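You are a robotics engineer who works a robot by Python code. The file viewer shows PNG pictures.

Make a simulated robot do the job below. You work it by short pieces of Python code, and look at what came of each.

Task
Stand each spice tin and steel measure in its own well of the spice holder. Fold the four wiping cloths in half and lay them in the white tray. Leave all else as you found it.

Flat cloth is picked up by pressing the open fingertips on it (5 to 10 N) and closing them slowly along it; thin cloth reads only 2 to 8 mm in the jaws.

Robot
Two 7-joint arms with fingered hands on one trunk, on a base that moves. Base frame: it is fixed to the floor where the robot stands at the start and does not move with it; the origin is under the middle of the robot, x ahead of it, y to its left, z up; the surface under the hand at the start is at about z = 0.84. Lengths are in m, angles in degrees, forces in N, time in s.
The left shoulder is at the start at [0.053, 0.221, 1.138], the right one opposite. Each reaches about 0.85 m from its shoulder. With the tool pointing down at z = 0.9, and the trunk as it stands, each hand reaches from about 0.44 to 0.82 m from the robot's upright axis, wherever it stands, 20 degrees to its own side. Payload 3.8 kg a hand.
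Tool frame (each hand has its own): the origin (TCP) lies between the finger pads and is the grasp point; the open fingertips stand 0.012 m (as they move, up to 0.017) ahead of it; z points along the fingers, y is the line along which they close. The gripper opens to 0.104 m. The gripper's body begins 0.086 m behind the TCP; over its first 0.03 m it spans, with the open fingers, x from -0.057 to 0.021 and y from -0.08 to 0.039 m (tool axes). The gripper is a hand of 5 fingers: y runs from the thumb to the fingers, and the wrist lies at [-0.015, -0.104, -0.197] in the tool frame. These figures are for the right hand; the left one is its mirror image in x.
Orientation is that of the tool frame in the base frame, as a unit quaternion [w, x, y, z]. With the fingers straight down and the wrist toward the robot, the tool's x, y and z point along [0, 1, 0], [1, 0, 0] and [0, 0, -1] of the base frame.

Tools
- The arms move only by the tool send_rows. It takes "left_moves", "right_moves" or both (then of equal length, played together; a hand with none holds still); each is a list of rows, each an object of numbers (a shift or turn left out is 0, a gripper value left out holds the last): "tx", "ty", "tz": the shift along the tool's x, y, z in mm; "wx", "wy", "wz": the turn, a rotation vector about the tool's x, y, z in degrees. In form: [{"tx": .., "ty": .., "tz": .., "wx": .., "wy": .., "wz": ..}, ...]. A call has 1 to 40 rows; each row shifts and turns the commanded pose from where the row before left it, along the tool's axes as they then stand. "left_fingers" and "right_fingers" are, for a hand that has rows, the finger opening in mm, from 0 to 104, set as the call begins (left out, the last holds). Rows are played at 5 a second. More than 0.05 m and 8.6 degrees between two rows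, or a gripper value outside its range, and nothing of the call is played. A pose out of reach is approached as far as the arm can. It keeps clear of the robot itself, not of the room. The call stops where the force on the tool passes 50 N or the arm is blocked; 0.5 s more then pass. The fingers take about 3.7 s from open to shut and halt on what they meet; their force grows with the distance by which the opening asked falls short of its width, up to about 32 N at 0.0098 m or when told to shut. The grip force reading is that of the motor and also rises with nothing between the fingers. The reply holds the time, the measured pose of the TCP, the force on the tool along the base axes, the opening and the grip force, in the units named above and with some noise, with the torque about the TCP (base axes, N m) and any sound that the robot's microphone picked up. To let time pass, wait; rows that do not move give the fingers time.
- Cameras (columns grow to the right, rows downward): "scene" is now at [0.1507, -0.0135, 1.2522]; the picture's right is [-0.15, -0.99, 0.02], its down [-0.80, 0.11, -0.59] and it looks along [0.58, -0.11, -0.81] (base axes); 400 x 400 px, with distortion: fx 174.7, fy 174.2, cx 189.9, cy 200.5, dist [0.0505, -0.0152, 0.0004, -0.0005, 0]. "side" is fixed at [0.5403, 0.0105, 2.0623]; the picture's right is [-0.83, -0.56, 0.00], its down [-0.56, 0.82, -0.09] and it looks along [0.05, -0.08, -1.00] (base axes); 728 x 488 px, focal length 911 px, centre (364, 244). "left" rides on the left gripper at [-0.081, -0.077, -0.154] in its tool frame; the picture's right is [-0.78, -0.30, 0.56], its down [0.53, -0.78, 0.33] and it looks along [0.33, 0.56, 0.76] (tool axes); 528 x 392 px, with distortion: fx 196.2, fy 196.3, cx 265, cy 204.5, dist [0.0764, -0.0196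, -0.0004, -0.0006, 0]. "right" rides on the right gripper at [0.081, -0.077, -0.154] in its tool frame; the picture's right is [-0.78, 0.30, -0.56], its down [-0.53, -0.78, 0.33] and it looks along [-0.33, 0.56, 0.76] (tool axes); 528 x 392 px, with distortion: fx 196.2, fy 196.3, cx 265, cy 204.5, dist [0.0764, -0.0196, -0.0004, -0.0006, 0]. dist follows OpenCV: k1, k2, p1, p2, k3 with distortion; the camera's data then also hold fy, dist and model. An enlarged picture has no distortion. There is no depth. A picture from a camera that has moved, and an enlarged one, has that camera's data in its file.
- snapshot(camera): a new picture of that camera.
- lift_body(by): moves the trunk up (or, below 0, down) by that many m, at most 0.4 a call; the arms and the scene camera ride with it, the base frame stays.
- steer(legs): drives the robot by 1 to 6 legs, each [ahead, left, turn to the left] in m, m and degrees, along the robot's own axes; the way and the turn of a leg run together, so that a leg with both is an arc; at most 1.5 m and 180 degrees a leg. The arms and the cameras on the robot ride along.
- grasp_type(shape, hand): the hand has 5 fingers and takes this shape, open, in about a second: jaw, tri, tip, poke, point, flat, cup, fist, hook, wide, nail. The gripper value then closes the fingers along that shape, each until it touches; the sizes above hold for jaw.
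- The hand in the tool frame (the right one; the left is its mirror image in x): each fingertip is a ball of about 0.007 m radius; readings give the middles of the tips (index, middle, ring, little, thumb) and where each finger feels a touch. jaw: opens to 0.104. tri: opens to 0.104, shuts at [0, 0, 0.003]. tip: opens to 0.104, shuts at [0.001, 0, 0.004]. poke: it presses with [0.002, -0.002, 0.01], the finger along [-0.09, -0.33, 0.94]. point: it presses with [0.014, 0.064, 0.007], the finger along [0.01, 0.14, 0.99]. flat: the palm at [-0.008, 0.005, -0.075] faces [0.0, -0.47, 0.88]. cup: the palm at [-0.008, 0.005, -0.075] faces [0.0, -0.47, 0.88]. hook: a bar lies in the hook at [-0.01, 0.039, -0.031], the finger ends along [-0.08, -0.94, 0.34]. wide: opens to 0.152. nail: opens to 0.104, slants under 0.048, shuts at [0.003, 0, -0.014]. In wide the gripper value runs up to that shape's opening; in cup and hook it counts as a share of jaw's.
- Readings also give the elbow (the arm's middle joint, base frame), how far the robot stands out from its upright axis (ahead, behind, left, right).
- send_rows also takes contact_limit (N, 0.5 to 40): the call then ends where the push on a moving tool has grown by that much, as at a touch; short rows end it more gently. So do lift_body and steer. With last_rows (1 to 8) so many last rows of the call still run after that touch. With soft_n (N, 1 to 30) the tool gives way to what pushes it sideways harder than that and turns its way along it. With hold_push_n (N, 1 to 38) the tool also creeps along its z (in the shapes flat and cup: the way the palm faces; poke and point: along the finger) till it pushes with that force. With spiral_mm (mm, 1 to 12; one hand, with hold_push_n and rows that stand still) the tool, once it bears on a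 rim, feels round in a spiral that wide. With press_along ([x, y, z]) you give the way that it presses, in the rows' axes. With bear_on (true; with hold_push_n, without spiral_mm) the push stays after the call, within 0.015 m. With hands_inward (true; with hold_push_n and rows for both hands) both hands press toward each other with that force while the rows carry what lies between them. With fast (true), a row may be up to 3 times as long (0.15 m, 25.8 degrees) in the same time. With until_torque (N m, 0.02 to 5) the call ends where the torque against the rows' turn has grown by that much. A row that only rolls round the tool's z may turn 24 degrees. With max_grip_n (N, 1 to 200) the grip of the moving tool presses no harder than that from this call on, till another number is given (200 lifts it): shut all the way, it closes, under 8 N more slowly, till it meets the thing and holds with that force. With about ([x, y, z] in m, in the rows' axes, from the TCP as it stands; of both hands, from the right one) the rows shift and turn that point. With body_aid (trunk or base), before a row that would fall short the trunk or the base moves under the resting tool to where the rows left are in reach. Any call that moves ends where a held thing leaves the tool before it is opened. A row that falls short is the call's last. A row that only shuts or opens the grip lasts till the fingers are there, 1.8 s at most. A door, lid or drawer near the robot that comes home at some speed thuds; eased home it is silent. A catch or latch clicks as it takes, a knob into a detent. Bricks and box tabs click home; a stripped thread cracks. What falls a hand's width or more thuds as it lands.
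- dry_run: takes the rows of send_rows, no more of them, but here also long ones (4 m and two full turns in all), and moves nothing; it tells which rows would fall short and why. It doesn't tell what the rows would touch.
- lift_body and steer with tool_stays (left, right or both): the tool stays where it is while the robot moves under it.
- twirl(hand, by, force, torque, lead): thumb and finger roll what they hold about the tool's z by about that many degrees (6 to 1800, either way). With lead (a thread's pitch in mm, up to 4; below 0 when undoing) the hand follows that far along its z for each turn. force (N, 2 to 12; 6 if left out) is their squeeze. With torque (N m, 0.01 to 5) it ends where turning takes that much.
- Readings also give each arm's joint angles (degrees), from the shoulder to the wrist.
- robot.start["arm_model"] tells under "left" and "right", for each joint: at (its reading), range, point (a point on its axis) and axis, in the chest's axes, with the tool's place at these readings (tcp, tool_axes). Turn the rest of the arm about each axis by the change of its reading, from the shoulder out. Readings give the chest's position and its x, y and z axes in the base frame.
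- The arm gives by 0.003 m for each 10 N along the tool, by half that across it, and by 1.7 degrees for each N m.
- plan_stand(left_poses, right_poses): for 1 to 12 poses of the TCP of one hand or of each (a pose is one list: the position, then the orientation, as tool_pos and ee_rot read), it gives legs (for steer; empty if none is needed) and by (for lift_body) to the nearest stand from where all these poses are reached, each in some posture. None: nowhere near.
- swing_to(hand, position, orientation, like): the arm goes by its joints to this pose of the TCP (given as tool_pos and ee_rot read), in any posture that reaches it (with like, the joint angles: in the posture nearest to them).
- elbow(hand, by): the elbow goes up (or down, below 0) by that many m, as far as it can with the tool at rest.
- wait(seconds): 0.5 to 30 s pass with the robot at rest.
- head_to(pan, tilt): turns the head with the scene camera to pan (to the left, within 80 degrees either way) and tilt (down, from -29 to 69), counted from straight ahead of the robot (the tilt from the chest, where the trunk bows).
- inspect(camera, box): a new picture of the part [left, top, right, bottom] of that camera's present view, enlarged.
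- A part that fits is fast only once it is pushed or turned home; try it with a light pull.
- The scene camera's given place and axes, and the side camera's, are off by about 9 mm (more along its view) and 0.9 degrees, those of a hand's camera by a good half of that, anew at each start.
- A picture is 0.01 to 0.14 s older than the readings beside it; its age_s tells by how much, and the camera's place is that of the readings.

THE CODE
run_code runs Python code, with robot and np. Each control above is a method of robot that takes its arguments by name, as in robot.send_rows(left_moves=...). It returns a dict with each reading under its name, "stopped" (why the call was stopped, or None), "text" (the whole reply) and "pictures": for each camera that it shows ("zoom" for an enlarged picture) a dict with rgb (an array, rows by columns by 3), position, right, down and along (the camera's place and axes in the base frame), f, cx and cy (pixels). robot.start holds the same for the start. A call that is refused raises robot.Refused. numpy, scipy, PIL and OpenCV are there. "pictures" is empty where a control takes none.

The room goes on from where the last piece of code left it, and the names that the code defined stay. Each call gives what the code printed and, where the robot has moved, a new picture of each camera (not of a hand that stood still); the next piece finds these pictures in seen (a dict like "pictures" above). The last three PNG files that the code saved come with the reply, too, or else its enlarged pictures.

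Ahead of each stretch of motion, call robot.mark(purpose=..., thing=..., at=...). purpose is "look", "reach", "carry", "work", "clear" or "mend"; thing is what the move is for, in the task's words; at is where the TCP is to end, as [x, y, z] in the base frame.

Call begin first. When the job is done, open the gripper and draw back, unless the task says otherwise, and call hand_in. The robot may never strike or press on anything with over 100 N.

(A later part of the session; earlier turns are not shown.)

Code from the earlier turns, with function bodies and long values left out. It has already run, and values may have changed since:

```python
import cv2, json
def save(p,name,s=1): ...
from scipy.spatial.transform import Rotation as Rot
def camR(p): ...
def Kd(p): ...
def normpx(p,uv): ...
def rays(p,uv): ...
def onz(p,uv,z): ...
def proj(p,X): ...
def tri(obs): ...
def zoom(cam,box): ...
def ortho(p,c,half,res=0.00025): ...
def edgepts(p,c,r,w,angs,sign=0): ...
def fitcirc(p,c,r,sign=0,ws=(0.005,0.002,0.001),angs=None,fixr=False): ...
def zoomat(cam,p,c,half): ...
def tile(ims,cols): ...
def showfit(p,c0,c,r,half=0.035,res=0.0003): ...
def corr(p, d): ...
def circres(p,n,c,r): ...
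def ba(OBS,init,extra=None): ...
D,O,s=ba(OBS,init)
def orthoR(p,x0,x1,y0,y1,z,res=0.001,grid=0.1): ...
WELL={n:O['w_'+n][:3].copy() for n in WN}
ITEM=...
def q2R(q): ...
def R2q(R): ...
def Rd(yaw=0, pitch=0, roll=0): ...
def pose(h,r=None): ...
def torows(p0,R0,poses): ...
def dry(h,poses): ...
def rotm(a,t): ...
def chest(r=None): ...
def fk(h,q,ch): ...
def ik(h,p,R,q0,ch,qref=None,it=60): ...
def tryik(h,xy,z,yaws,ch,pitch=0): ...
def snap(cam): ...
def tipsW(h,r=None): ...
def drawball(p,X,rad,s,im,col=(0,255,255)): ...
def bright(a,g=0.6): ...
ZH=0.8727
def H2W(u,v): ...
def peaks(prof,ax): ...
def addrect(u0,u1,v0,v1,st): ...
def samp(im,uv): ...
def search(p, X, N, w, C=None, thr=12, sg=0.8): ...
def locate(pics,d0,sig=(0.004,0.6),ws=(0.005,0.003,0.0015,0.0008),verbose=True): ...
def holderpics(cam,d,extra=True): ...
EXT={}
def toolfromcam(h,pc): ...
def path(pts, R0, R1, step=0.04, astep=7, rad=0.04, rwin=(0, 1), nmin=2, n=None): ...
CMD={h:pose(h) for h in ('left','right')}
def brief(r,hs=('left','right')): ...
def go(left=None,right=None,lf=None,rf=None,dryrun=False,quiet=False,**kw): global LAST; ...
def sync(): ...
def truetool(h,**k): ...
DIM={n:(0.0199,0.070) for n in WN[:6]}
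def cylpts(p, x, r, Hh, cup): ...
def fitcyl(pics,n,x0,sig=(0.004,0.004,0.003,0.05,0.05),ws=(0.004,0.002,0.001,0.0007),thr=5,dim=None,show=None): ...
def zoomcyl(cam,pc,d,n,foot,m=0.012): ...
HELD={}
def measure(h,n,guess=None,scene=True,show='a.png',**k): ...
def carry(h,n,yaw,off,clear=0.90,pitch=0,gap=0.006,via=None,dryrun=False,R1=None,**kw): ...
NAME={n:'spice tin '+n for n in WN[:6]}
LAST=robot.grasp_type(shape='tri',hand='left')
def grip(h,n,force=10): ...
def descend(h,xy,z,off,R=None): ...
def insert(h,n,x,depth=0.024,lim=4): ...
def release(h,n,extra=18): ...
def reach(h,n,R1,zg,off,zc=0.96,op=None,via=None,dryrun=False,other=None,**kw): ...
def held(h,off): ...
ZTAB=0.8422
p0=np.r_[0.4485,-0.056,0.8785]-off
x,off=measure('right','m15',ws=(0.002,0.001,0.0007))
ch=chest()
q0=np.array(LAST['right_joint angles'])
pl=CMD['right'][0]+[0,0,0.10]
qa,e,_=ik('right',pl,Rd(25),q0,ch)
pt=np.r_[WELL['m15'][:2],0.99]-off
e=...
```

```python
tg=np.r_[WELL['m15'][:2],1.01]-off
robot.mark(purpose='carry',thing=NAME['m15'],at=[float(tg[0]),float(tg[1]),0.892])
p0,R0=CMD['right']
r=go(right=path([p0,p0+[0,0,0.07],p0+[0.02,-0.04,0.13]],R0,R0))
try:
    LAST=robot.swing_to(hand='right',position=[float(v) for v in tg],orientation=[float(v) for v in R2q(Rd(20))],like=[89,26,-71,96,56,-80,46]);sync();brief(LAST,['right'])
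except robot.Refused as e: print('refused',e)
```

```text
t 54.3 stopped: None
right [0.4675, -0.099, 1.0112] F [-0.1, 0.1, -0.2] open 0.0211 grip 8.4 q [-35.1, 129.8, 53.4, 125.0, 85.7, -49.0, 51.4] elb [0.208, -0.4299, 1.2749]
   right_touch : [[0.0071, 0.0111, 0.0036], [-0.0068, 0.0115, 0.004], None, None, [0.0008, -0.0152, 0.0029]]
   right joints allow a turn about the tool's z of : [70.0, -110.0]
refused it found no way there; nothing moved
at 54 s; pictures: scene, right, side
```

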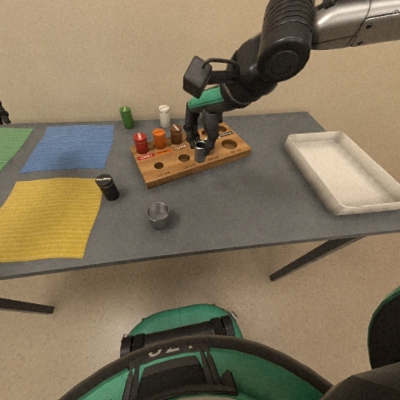

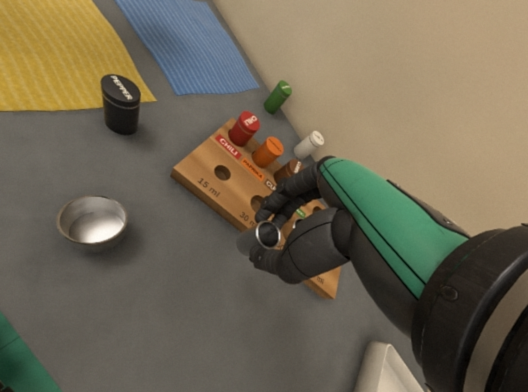

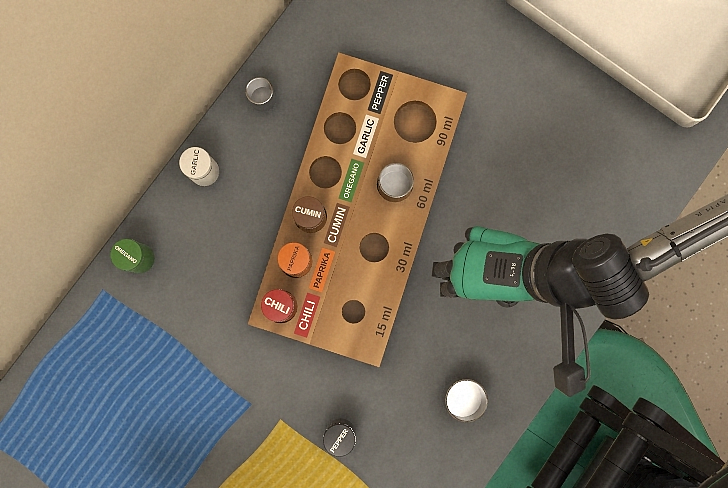

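```python
qa=np.array(LAST['right_joint angles']);pa0=pose('right')[0];res=[]
for xx in (0.48,0.52,0.56):
  for yy in (-0.1,-0.14,-0.18,-0.22,-0.26,-0.30):
    for qs in ([60,60,-45,110,60,-70,40],[80,50,-65,110,60,-70,40],[40,70,-25,110,60,-70,40]):
        pt=np.array([xx,yy,1.01]);qb,e,P=ik('right',pt,Rd(20),qs,ch)
        if e>1e-3 or qb[1]>82: continue
        X=np.array([fk('right',qa+(qb-qa)*t,ch)[0] for t in np.linspace(0,1,15)])
        dd=pt-pa0;tt=np.clip((X-pa0)@dd/(dd@dd),0,1);dev=np.linalg.norm(X-pa0-tt[:,None]*dd,axis=1).max()
        L=np.linalg.norm(np.diff(X,axis=0),axis=1).sum()+np.linalg.norm(pt-tg)
        res.append((round(L,3),xx,yy,round(dev,3),round(X[:,2].min(),3),np.round(qb).tolist()))
for a in sorted([a for a in res if a[3]<0.19 and a[4]>0.965])[:12]: print(a)
```

```text
(np.float64(0.62), 0.48, -0.18, np.float64(0.156), np.float64(1.005), [82.0, 66.0, -59.0, 125.0, 71.0, -76.0, 37.0])
(np.float64(0.622), 0.48, -0.22, np.float64(0.119), np.float64(1.008), [65.0, 69.0, -41.0, 124.0, 72.0, -79.0, 29.0])
(np.float64(0.622), 0.48, -0.18, np.float64(0.157), np.float64(1.002), [68.0, 61.0, -43.0, 125.0, 67.0, -83.0, 34.0])
(np.float64(0.629), 0.48, -0.22, np.float64(0.122), np.float64(1.005), [54.0, 62.0, -27.0, 124.0, 68.0, -85.0, 26.0])
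(np.float64(0.629), 0.48, -0.22, np.float64(0.124), np.float64(1.009), [80.0, 73.0, -58.0, 124.0, 76.0, -73.0, 30.0])
(np.float64(0.631), 0.48, -0.26, np.float64(0.086), np.float64(1.01), [50.0, 70.0, -23.0, 122.0, 73.0, -80.0, 21.0])
(np.float64(0.632), 0.48, -0.26, np.float64(0.088), np.float64(1.01), [62.0, 76.0, -38.0, 122.0, 77.0, -74.0, 23.0])
(np.float64(0.636), 0.48, -0.18, np.float64(0.161), np.float64(0.997), [58.0, 55.0, -32.0, 125.0, 62.0, -90.0, 31.0])
(np.float64(0.641), 0.48, -0.3, np.float64(0.055), np.float64(1.01), [44.0, 78.0, -19.0, 120.0, 80.0, -74.0, 15.0])
(np.float64(0.648), 0.48, -0.26, np.float64(0.096), np.float64(1.01), [79.0, 79.0, -57.0, 122.0, 80.0, -69.0, 23.0])
(np.float64(0.657), 0.52, -0.18, np.float64(0.18), np.float64(1.001), [83.0, 61.0, -61.0, 116.0, 70.0, -76.0, 33.0])
(np.float64(0.668), 0.52, -0.18, np.float64(0.184), np.float64(0.997), [70.0, 56.0, -45.0, 116.0, 65.0, -83.0, 30.0])
at 54 s; pictures: none, as the robot has not moved
```

```python
try:
    LAST=robot.swing_to(hand='right',position=[0.48,-0.18,1.01],orientation=[float(v) for v in R2q(Rd(20))],like=[78,64,-55,125,70,-78,36]);sync();brief(LAST,['right'])
except robot.Refused as e: print('refused',e)
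if LAST['right_joint angles'][1]<90:
    d,pc,p,R=truetool('right');off=p-pose('right')[0]
    tg=np.r_[WELL['m15'][:2],ZH+0.007+HELD['right'][0][2]]-off
    pa=path([CMD['right'][0],tg+[0,0,0.05],tg],CMD['right'][1],Rd(17),rad=0.04)
    rr=go(right=pa,dryrun=True)
    if 'every row' in rr['text']:
        go(right=pa);x,off=measure('right','m15',ws=(0.002,0.001,0.0007));print('err mm',(x[:3]-WELL['m15'])*1000)
```

```text
refused it found no way there; nothing moved
at 54 s; pictures: scene, side
```

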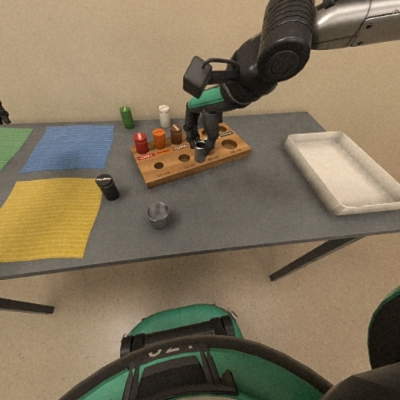

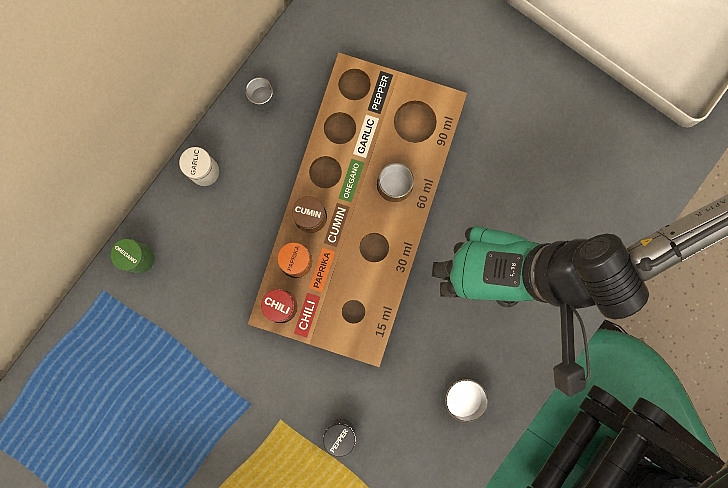

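```python
for pt,lk in (([0.48,-0.22,1.01],[65,69,-41,124,72,-79,29]),([0.48,-0.26,1.01],[55,72,-30,122,75,-78,22]),([0.48,-0.30,1.01],[44,78,-19,120,80,-74,15])):
    try:
        LAST=robot.swing_to(hand='right',position=pt,orientation=[float(v) for v in R2q(Rd(20))],like=lk);sync();brief(LAST,['right']);break
    except robot.Refused as e: print(pt,'refused',e)
```

```text
t 57.9 stopped: None
right [0.4799, -0.2198, 1.0096] F [0.0, 0.5, 0.2] open 0.0211 grip 8.2 q [63.8, 68.1, -39.2, 124.1, 71.6, -79.3, 28.8] elb [0.1699, -0.4851, 1.0861]
   right_touch : [[0.0069, 0.0106, 0.0047], [-0.0064, 0.0114, 0.0032], None, None, [0.0001, -0.0143, 0.0026]]
at 58 s; pictures: scene, right, side
```

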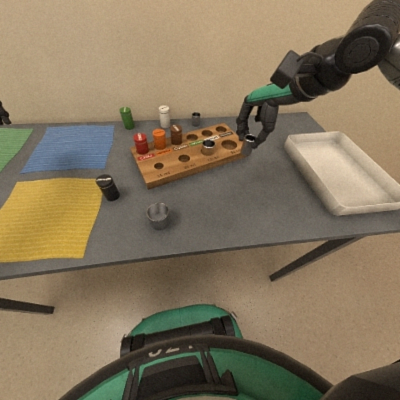

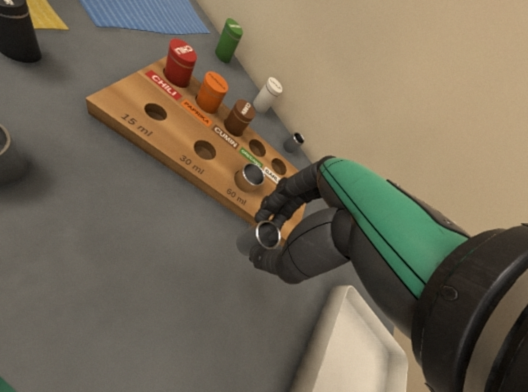

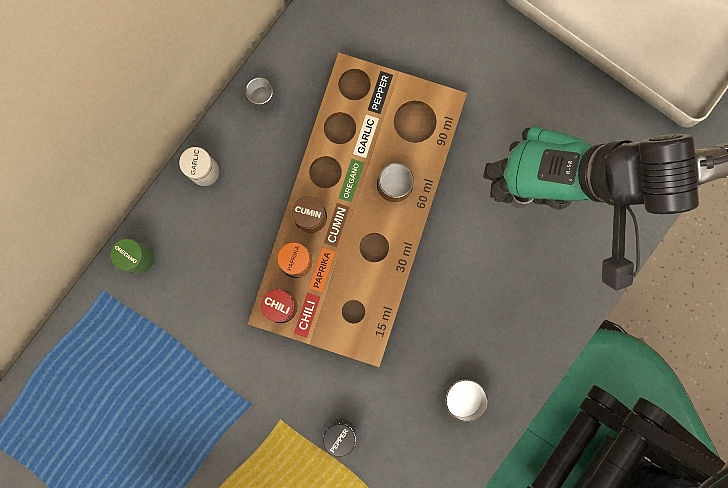

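```python
d,pc,p,R=truetool('right');off=p-pose('right')[0]
tg=np.r_[WELL['m15'][:2],ZH+0.007+HELD['right'][0][2]]-off
pa=path([CMD['right'][0],tg+[0,0,0.05],tg],CMD['right'][1],Rd(17),rad=0.04)
rr=go(right=pa,dryrun=True)
if 'every row' in rr['text']:
    go(right=pa);x,off=measure('right','m15',ws=(0.002,0.001,0.0007));print('err mm',(x[:3]-WELL['m15'])*1000)
```

```text
locate: inliers 800 of 928 d [-2.2  4.5  3.3] [0.21 0.28 0.04]
right true-told mm [ 2.5  2.4 -2.2] rot [ 0.07 -0.03 -0.04]
10 rows; ['every row is in reach']
t 60.6 stopped: None
right [0.5663, 0.0048, 0.9169] F [-0.2, 0.6, -0.3] open 0.0211 grip 7.7 q [71.6, 23.3, -62.5, 97.2, 39.7, -81.3, 44.7] elb [0.307, -0.3129, 1.0259]
   right_touch : [[0.0065, 0.0106, 0.0036], [-0.0064, 0.0124, 0.004], None, None, [0.0009, -0.0143, 0.0023]]
   right joints allow a turn about the tool's z of : [120.0, -120.0]
locate: inliers 349 of 538 d [-3.2  6.4  3. ] [0.22 0.31 0.1 ]
right true-told mm [ 0.6  1.7 -3.3] rot [ 0.09 -0.18 -0.04]
m15 foot [0.5675 0.0057 0.8784] tilt deg [-0.1  1. ] inl [(125, 152), (90, 108)]
in tool [-0.8  0.1 35.2] [ 0.0151  0.0092 -0.9998]
err mm [-2.1955 -1.1559  5.674 ]
at 61 s; pictures: scene, right, side, a.png
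```

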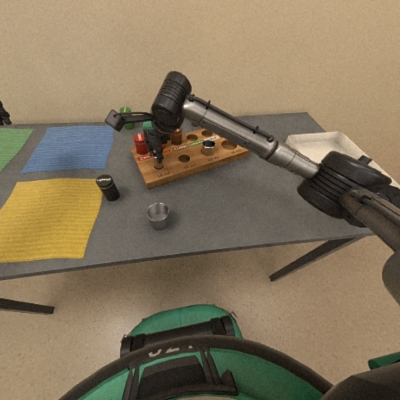

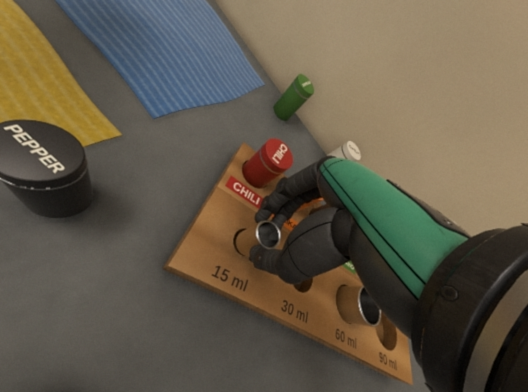

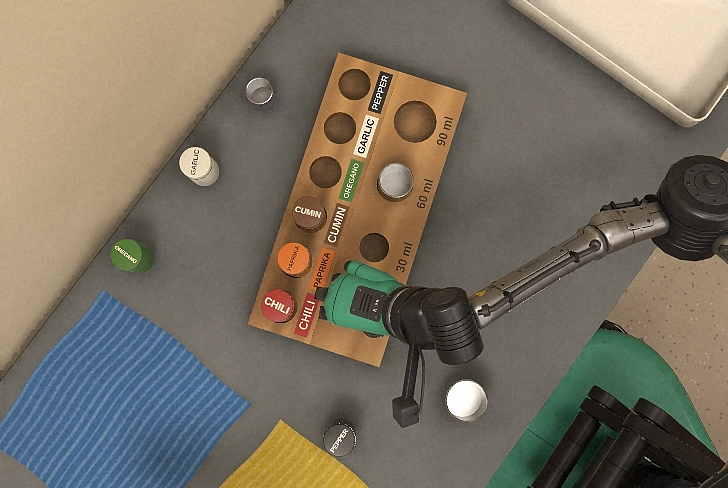

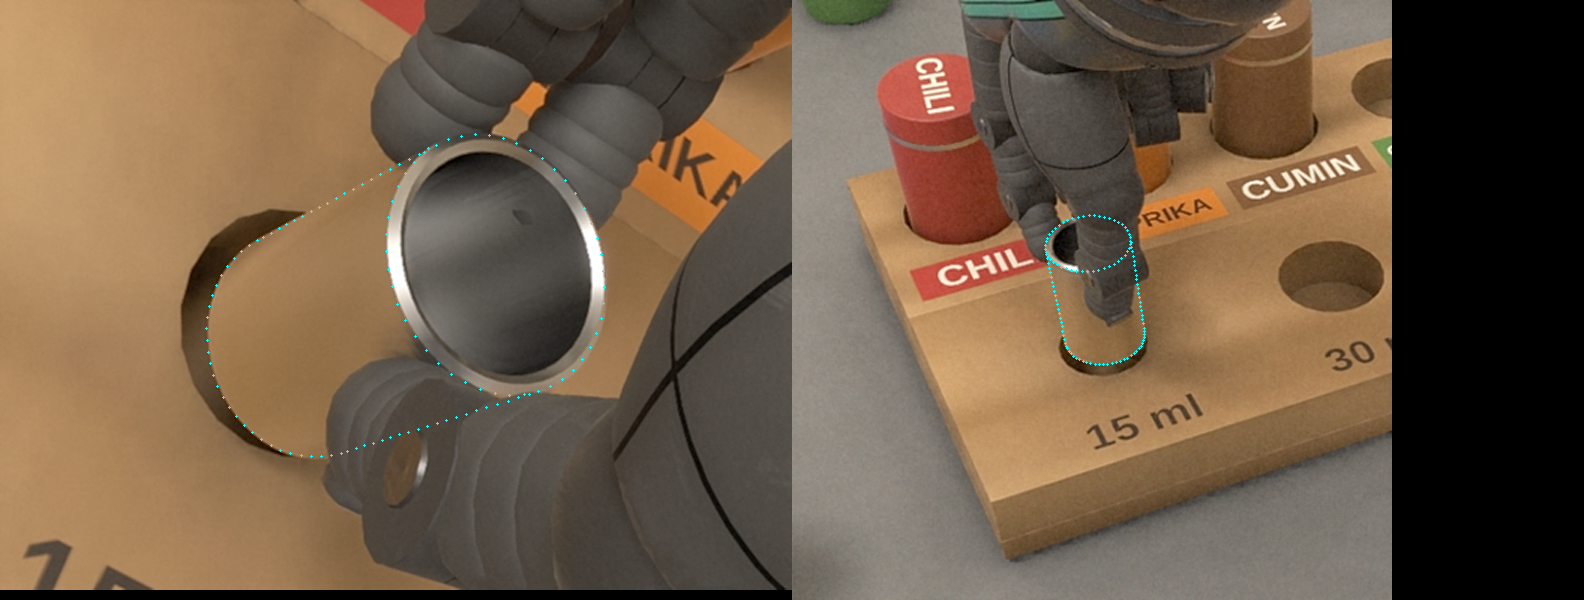

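```python
s_=insert('right','m15',x)
if s_>16.5:
    release('right','m15')
    offR=np.array([0.0015,0.0015,-0.003])
    rr=reach('right','m90',Rd(35),0.885,offR,zc=0.95,dryrun=True)
    if 'every row' in rr['text']:
        reach('right','m90',Rd(35),0.885,offR,zc=0.95,op=74)
        x,off=measure('right','m90',guess=np.r_[ITEM['m90'],ZTAB,0,0],ws=(0.003,0.001,0.0007),scene=False)
```

```text
right off by [-0.8  0.2  4.7] 0.4
sunk mm 19.2 F [0.4, -0.1, 1.4] True
t 64.7 stopped: None
right [0.5687, 0.0059, 0.8914] F [0.3, 0.2, 0.3] open 0.0456 grip 0.0 q [69.4, 23.2, -63.6, 95.9, 37.6, -78.6, 44.8] elb [0.3032, -0.3119, 1.0149]
   left_mean force : [-0.05, -0.35, 0.43]
   right_mean force : [0.24, 0.09, 0.77]
   right joints allow a turn about the tool's z of : [120.0, -110.0]
11 rows; ['every row is in reach']
t 67.3 stopped: None
right [0.3862, 0.0164, 0.8884] F [0.2, 0.2, -0.2] open 0.0734 grip 0.1 q [60.6, 35.3, -67.0, 131.5, 38.1, -84.0, 47.8] elb [0.2602, -0.3679, 0.9931]
   right joints allow a turn about the tool's z of : [110.0, -220.0]
locate: inliers 47 of 107 d [ 2.8 -5.5  1.7] [-1.54 -0.28  0.34]
right true-told mm [3.8 5.1 2.8] rot [-0.87  1.21 -1.13]
m90 foot [0.3849 0.0189 0.8493] tilt deg [-0.2  1.7] inl [(42, 76)]
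in tool [ 0.5 -4.4 42. ] [ 0.0304 -0.0172 -0.9994]
at 67 s; pictures: scene, right, side, a.png
```

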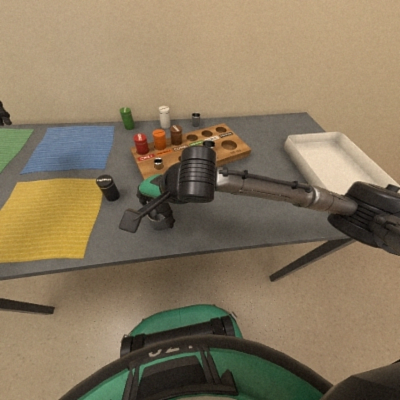

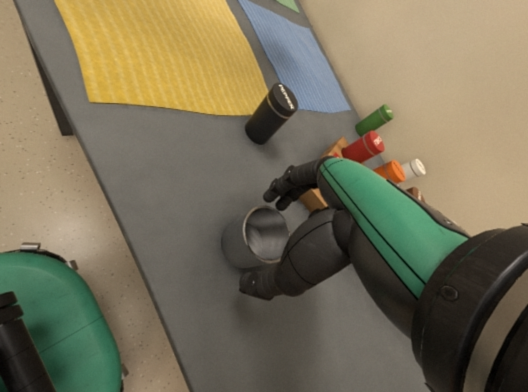

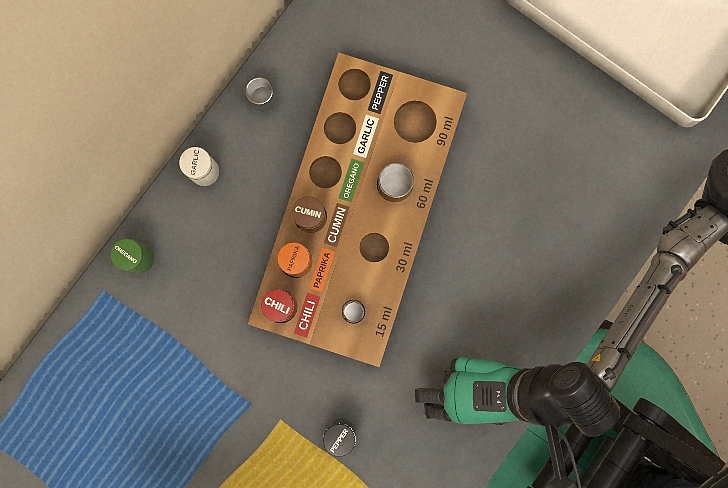

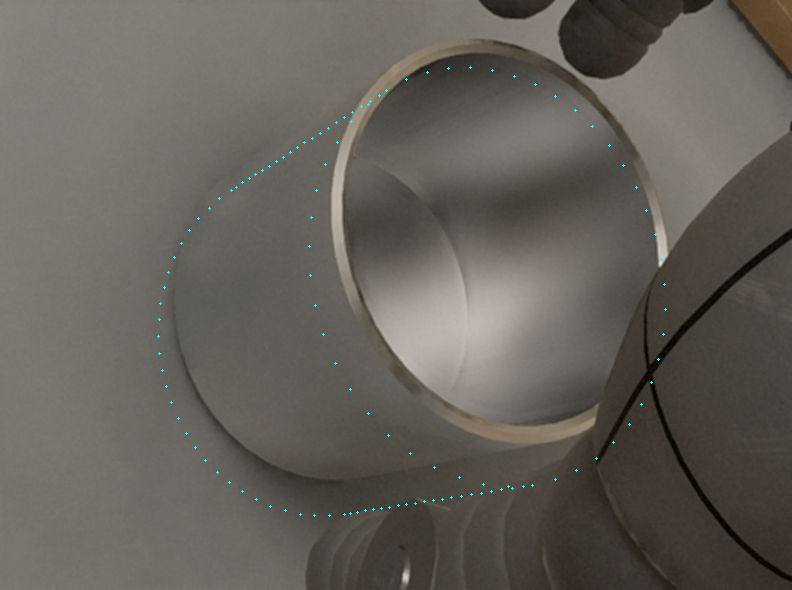

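```python
def dfromtool(h,s,p,R):
    pos=p+R.apply(EXT[h][0]);Rc=(R*EXT[h][1]).as_matrix();R0=camR(s)
    return np.r_[R0.T@(pos-s['position']),Rot.from_matrix(R0.T@Rc).as_rotvec()]
def measure_rel(h,n,guess,off,**k):
    s=snap(h);p,R=pose(h);p=p+off;d=dfromtool(h,s,p,R);pc=corr(s,d)
    x=fitcyl([zoomcyl(h,pc,d,n,guess)],n,guess,show='a.png',**k);print('in tool',np.round(R.inv().apply(x[:3]-p)*1000,1));return x
x=measure_rel('right','m90',np.r_[ITEM['m90'],ZTAB,0,0],offR,sig=(0.004,0.004,0.001,0.005,0.005))
```

```text
m90 foot [0.3877 0.0194 0.842 ] tilt deg [ 0.  -0.1] inl [(93, 125)]
in tool [ 1.   1.  43.4]
at 67 s; pictures: a.png
```

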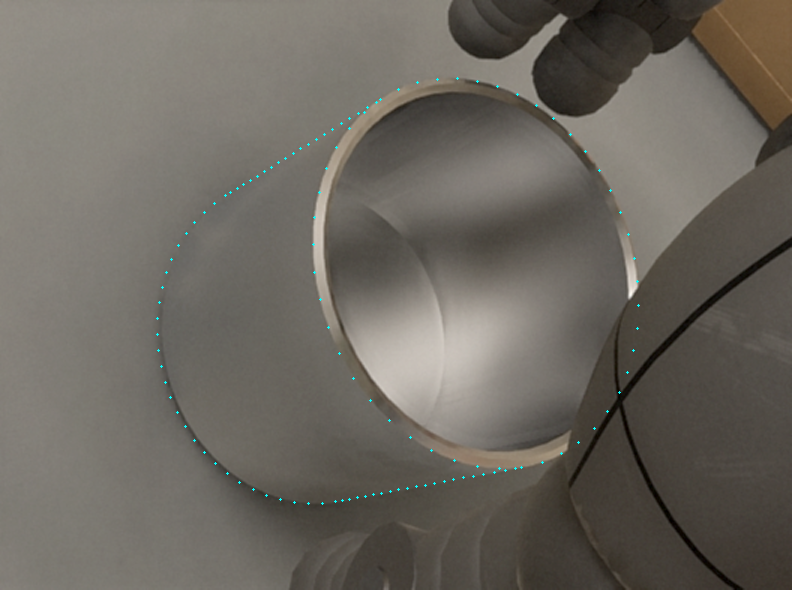

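```python
r=grip('right','m90',10);held('right',offR)
assert sum(t is not None for t in r['right_touch'])>=3
rr=carry('right','m90',12,offR,clear=0.925,dryrun=True)
if 'every row' in rr['text']:
    r=carry('right','m90',12,offR,clear=0.925,gap=0.007)
    x,off=measure('right','m90',ws=(0.002,0.001,0.0007));print('err mm',(x[:3]-WELL['m90'])*1000)
```

```text
t 68.6 stopped: None
right [0.3862, 0.0164, 0.8886] F [0.3, 0.3, -0.1] open 0.0466 grip 10.2 q [60.6, 35.3, -66.9, 131.5, 38.1, -84.1, 47.8] elb [0.2602, -0.3679, 0.9931]
   left_mean force : [0.03, -0.27, 0.28]
   right_mean force : [0.16, 0.24, -0.07]
   right_touch : [[0.0068, 0.0261, 0.0038], [-0.0081, 0.0264, 0.0042], None, None, [-0.0012, -0.0258, 0.0034]]
   right joints allow a turn about the tool's z of : [110.0, -220.0]
14 rows; ['every row is in reach']
t 71.9 stopped: None
right [0.6448, -0.2468, 0.9254] F [0.0, 0.5, -0.2] open 0.0462 grip 10.7 q [67.4, 44.6, -46.8, 84.8, 55.8, -71.1, 16.3] elb [0.2538, -0.411, 1.0419]
   right_touch : [[0.0067, 0.0262, 0.0032], [-0.009, 0.0257, 0.0045], None, None, [-0.0013, -0.0253, 0.0024]]
   right joints allow a turn about the tool's z of : [120.0, -70.0]
locate: inliers 897 of 1124 d [-3.5  4.7  2.7] [0.35 0.3  0.13]
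right true-told mm [ 1.9  3.4 -2.4] rot [ 0.07 -0.17 -0.  ]
m90 foot [ 0.6483 -0.2433  0.8783] tilt deg [-0.7  1.1] inl [(94, 127), (89, 127)]
in tool [-0.6  1.7 44.6] [ 0.0274 -0.0101 -0.9996]
err mm [2.7244 1.75   5.6042]
at 72 s; pictures: scene, right, side, a.png
```

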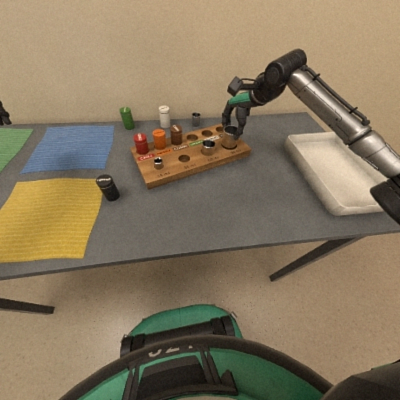

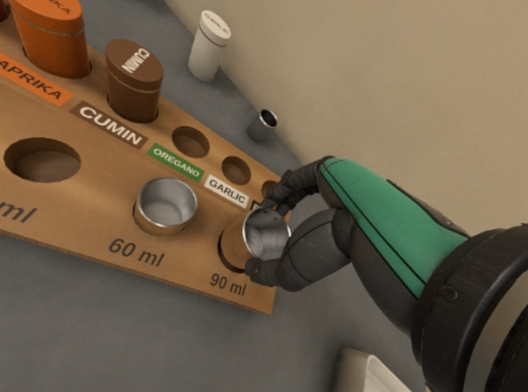

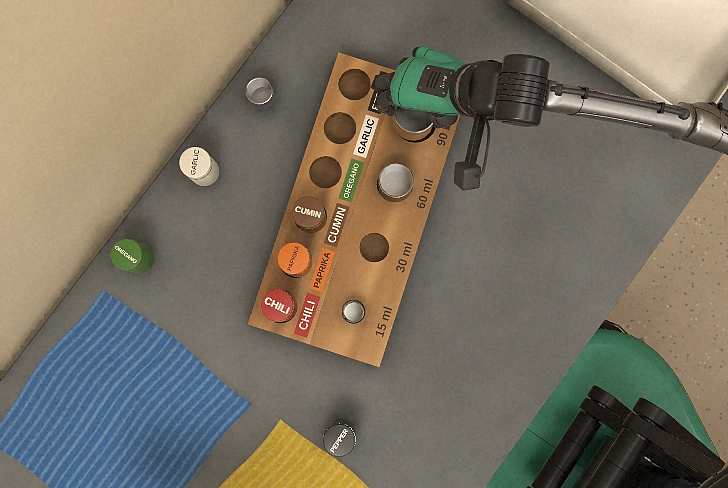

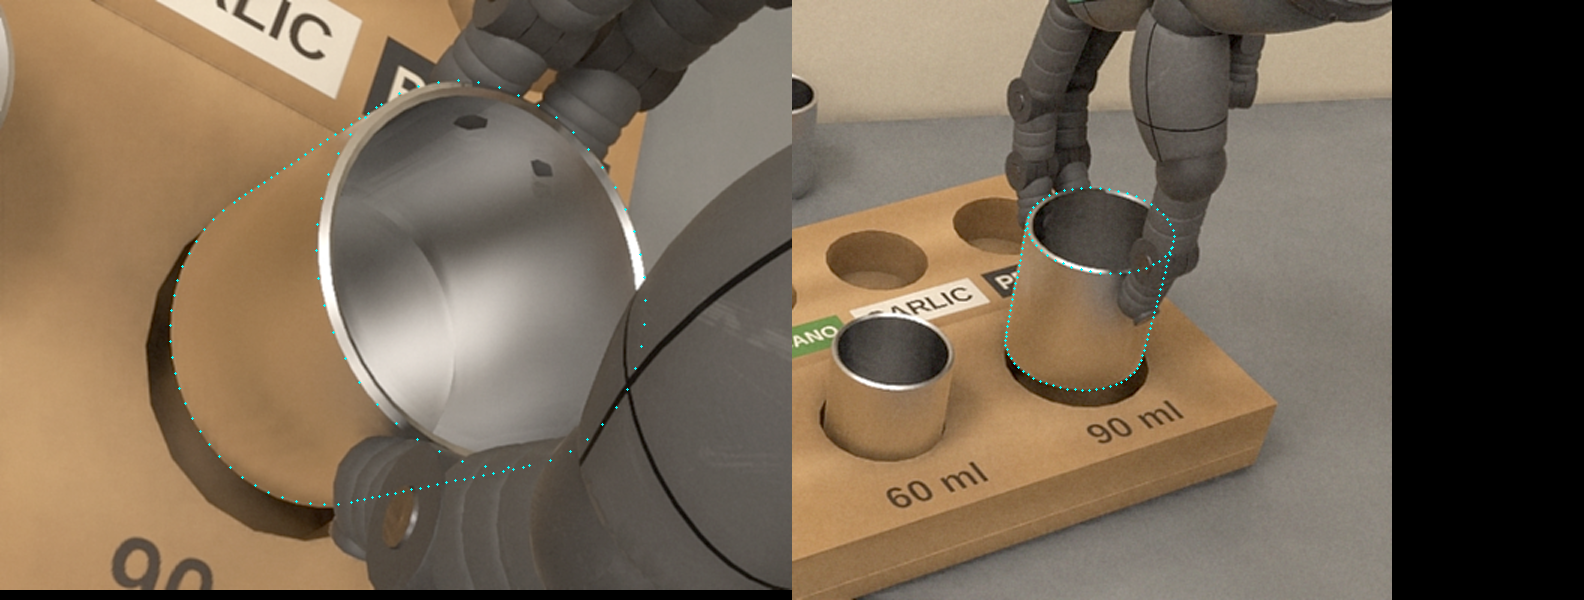

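```python
s_=insert('right','m90',x)
if s_>16.5:
    release('right','m90',14)
    offR=np.array([0.0012,0.0008,-0.003])
    rr=reach('right','pepper',Rd(35),0.897,offR,zc=0.96,dryrun=True)
    if 'every row' in rr['text']:
        reach('right','pepper',Rd(35),0.897,offR,zc=0.96)
        x=measure_rel('right','pepper',np.r_[ITEM['pepper'],ZTAB,0,0],offR,sig=(0.004,0.004,0.001,0.005,0.005))
```

```text
right off by [0.4 0.7 5.2] 0.5
sunk mm 18.1 F [0.2, 0.3, 0.6] True
t 76.0 stopped: None
right [0.6418, -0.2478, 0.9014] F [0.1, 0.2, 0.0] open 0.067 grip 0.0 q [65.3, 45.6, -48.5, 85.1, 55.5, -67.8, 17.0] elb [0.2469, -0.4139, 1.0359]
   left_mean force : [-0.09, -0.26, 0.38]
   right_mean force : [0.05, 0.22, 0.35]
   right joints allow a turn about the tool's z of : [120.0, -80.0]
18 rows; ['every row is in reach']
right off by [ 0.5 -0.7 -2.8] 0.3
t 80.0 stopped: None
right [0.4921, 0.1465, 0.8972] F [0.1, 0.2, 0.3] open 0.067 grip 0.1 q [71.0, 7.1, -69.4, 93.1, 38.2, -78.4, 40.6] elb [0.317, -0.2289, 1.015]
   right joints allow a turn about the tool's z of : [90.0, -110.0]
pepper foot [0.4956 0.1476 0.8399] tilt deg [0.2 0.3] inl [(89, 105)]
in tool [-0.8  2.2 54.3]
at 80 s; pictures: scene, right, side, a.png
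```

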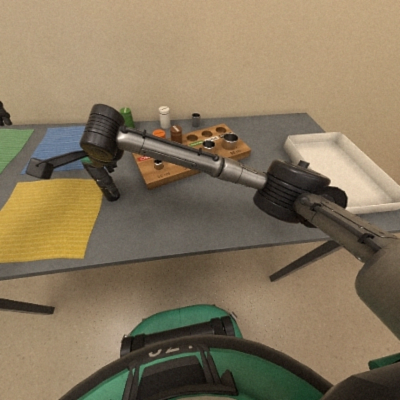

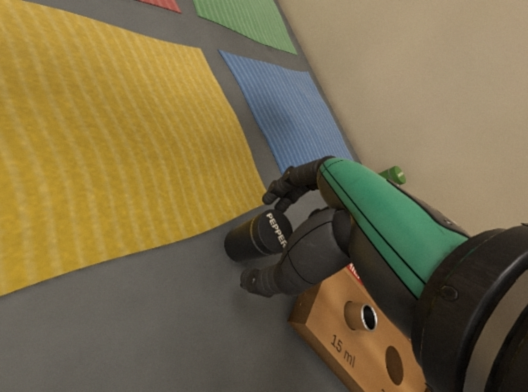

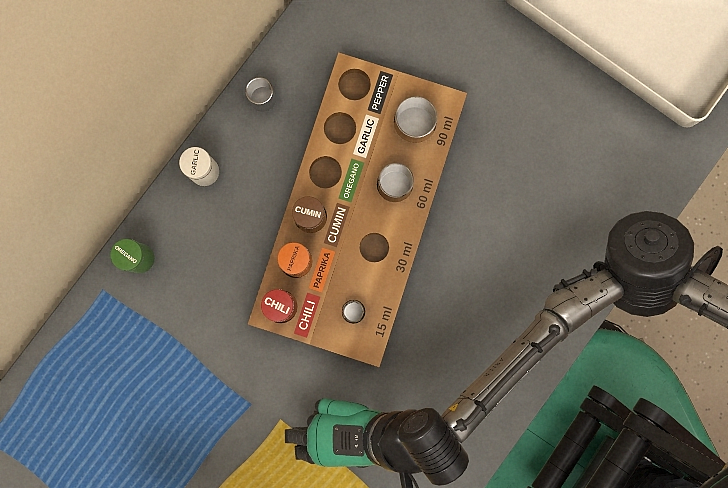

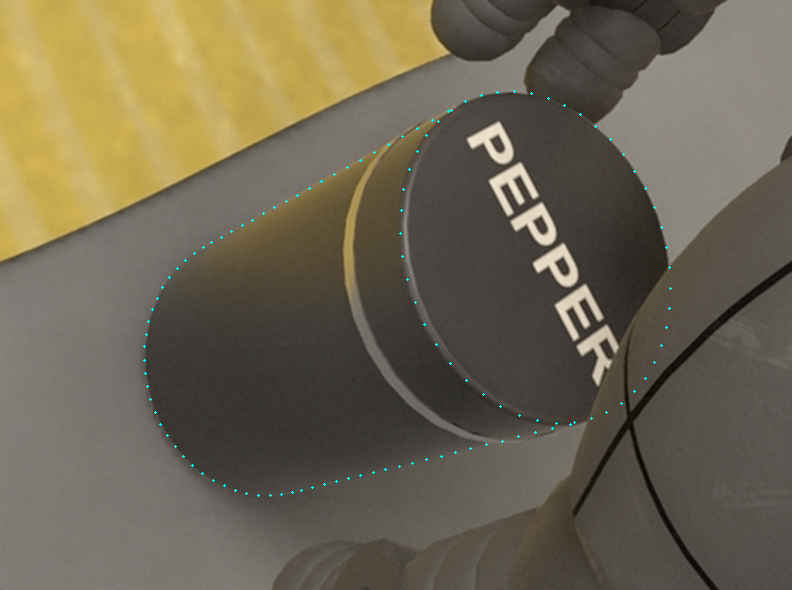

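```python
r=grip('right','pepper',10);HELD['right']=(np.array([-0.0003,0.0005,0.0535]),np.array([0,0,-1.]))
assert sum(t is not None for t in r['right_touch'])>=3
offR=np.array([0.002,0.0038,-0.0024])
rr=carry('right','pepper',10,offR,clear=0.94,dryrun=True)
if 'every row' in rr['text']:
    r=carry('right','pepper',10,offR,clear=0.94,gap=0.007)
    x,off=measure('right','pepper',ws=(0.002,0.001,0.0007));print('err mm',(x[:3]-WELL['pepper'])*1000)
```

```text
t 81.5 stopped: None
right [0.492, 0.1465, 0.8973] F [0.2, 0.1, 0.4] open 0.0343 grip 10.2 q [71.0, 7.0, -69.3, 93.1, 38.2, -78.4, 40.6] elb [0.317, -0.2289, 1.015]
   left_mean force : [-0.11, -0.12, 0.24]
   right_mean force : [0.15, 0.19, 0.44]
   right_touch : [[0.0065, 0.0179, 0.0043], [-0.0069, 0.0179, 0.0026], None, None, [-0.0012, -0.0207, 0.0038]]
   right joints allow a turn about the tool's z of : [90.0, -110.0]
18 rows; ['every row is in reach']
t 85.7 stopped: None
right [0.7366, -0.2441, 0.9364] F [0.2, 0.2, -0.5] open 0.0337 grip 9.8 q [79.7, 26.2, -47.3, 51.1, 51.7, -66.6, 4.2] elb [0.3162, -0.3309, 1.0731]
   right_touch : [[0.0072, 0.0178, 0.0042], [-0.0074, 0.018, 0.0027], None, None, [0.0001, -0.0212, 0.0031]]
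   right joints allow a turn about the tool's z of : [70.0, -30.0]
locate: inliers 732 of 1017 d [-4.   4.5  3.1] [0.41 0.15 0.15]
right true-told mm [ 2.   4.2 -3. ] rot [ 0.2  -0.15  0.01]
pepper foot [ 0.7398 -0.2419  0.8802] tilt deg [-0.5  1.9] inl [(74, 94), (56, 86)]
in tool [-2.1  0.5 53.2] [ 0.0326  0.0042 -0.9995]
err mm [-0.271  -1.3356  7.4592]
at 86 s; pictures: scene, right, side, a.png
```

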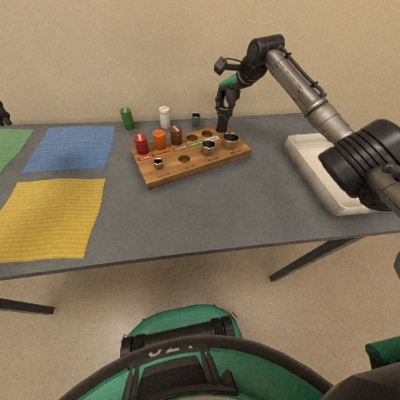

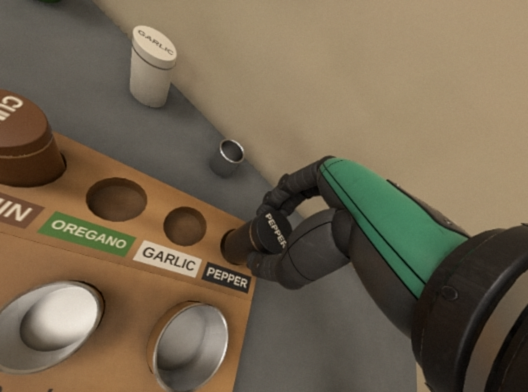

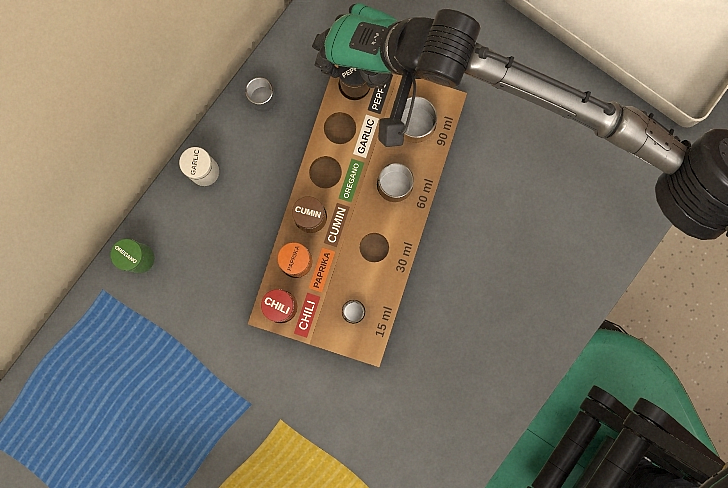

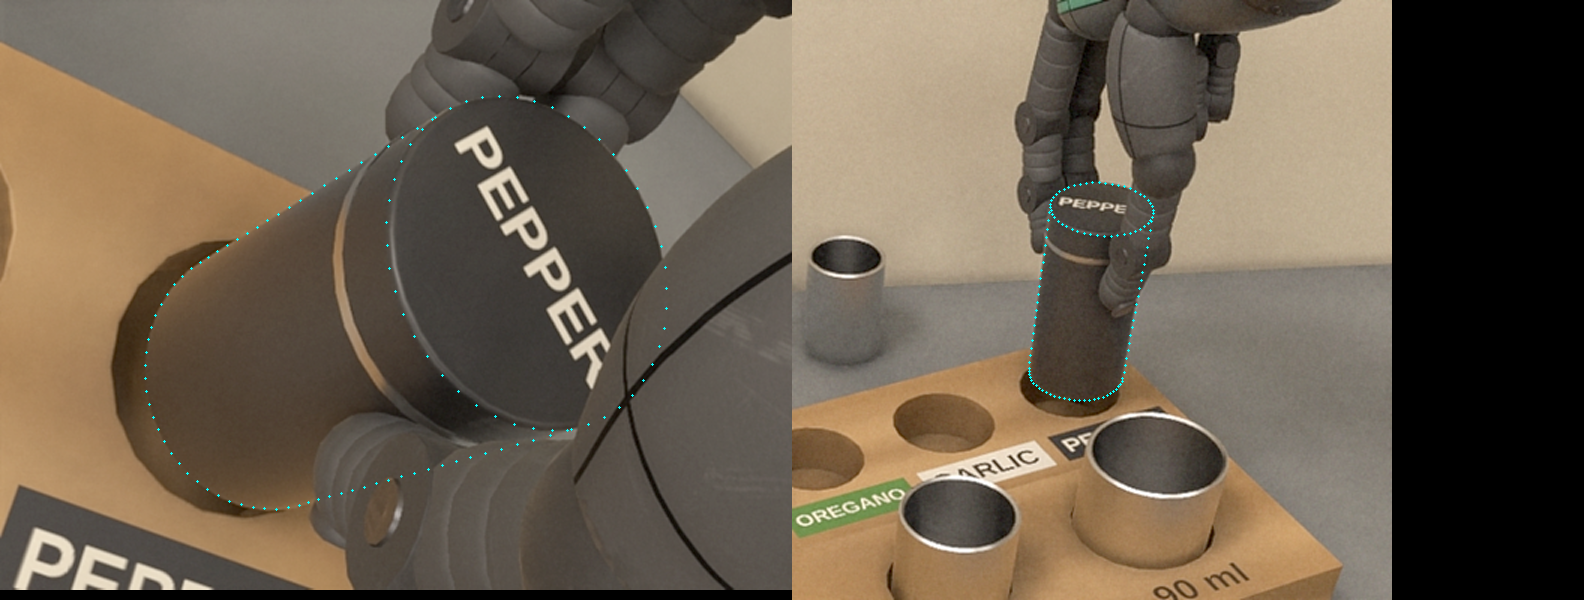

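```python
s_=insert('right','pepper',x)
if s_>16.5: release('right','pepper',13)
d,pc,p,R=truetool('right')
sd=corr(snap('side'),D['side'])
zs1=corr(zoomat('side',sd,p+R.apply([0,0.03,-0.04]),0.06),D['side'])
im=cv2.resize(bright(zs1['rgb']),None,fx=1.6,fy=1.6,interpolation=cv2.INTER_CUBIC)
for yy,col in ((0.04,(0,255,255)),(0.05,(255,255,0)),(0.06,(255,0,255))):
    for xx in np.arange(-0.06,0.031,0.005):
        u=proj(zs1,p+R.apply([xx,yy,-0.04]));cv2.circle(im,tuple(np.round((u+.5)*1.6-.5).astype(int).tolist()),2,col,-1)
save(im,'a.png')
save(orthoR(sd,0.75,0.98,-0.35,0.4,ZTAB,0.0005,grid=0.05),'b.png')
```

```text
right off by [-0.8 -0.1  6.1] 0.4
sunk mm 18.7 F [0.7, 0.0, 0.5] True
t 89.7 stopped: None
right [0.737, -0.2432, 0.9098] F [-0.1, 0.3, 0.2] open 0.0527 grip 0.0 q [78.1, 26.3, -49.1, 50.0, 52.9, -63.1, 4.2] elb [0.314, -0.3312, 1.0651]
   left_mean force : [-0.12, -0.13, 0.18]
   right_mean force : [0.05, 0.19, 0.51]
   right joints allow a turn about the tool's z of : [70.0, -30.0]
locate: inliers 459 of 618 d [-4.1  4.3  2.8] [0.33 0.18 0.12]
right true-told mm [ 2.1  4.2 -2.9] rot [ 0.2  -0.04  0.04]
at 90 s; pictures: scene, right, side, a.png, b.png
```

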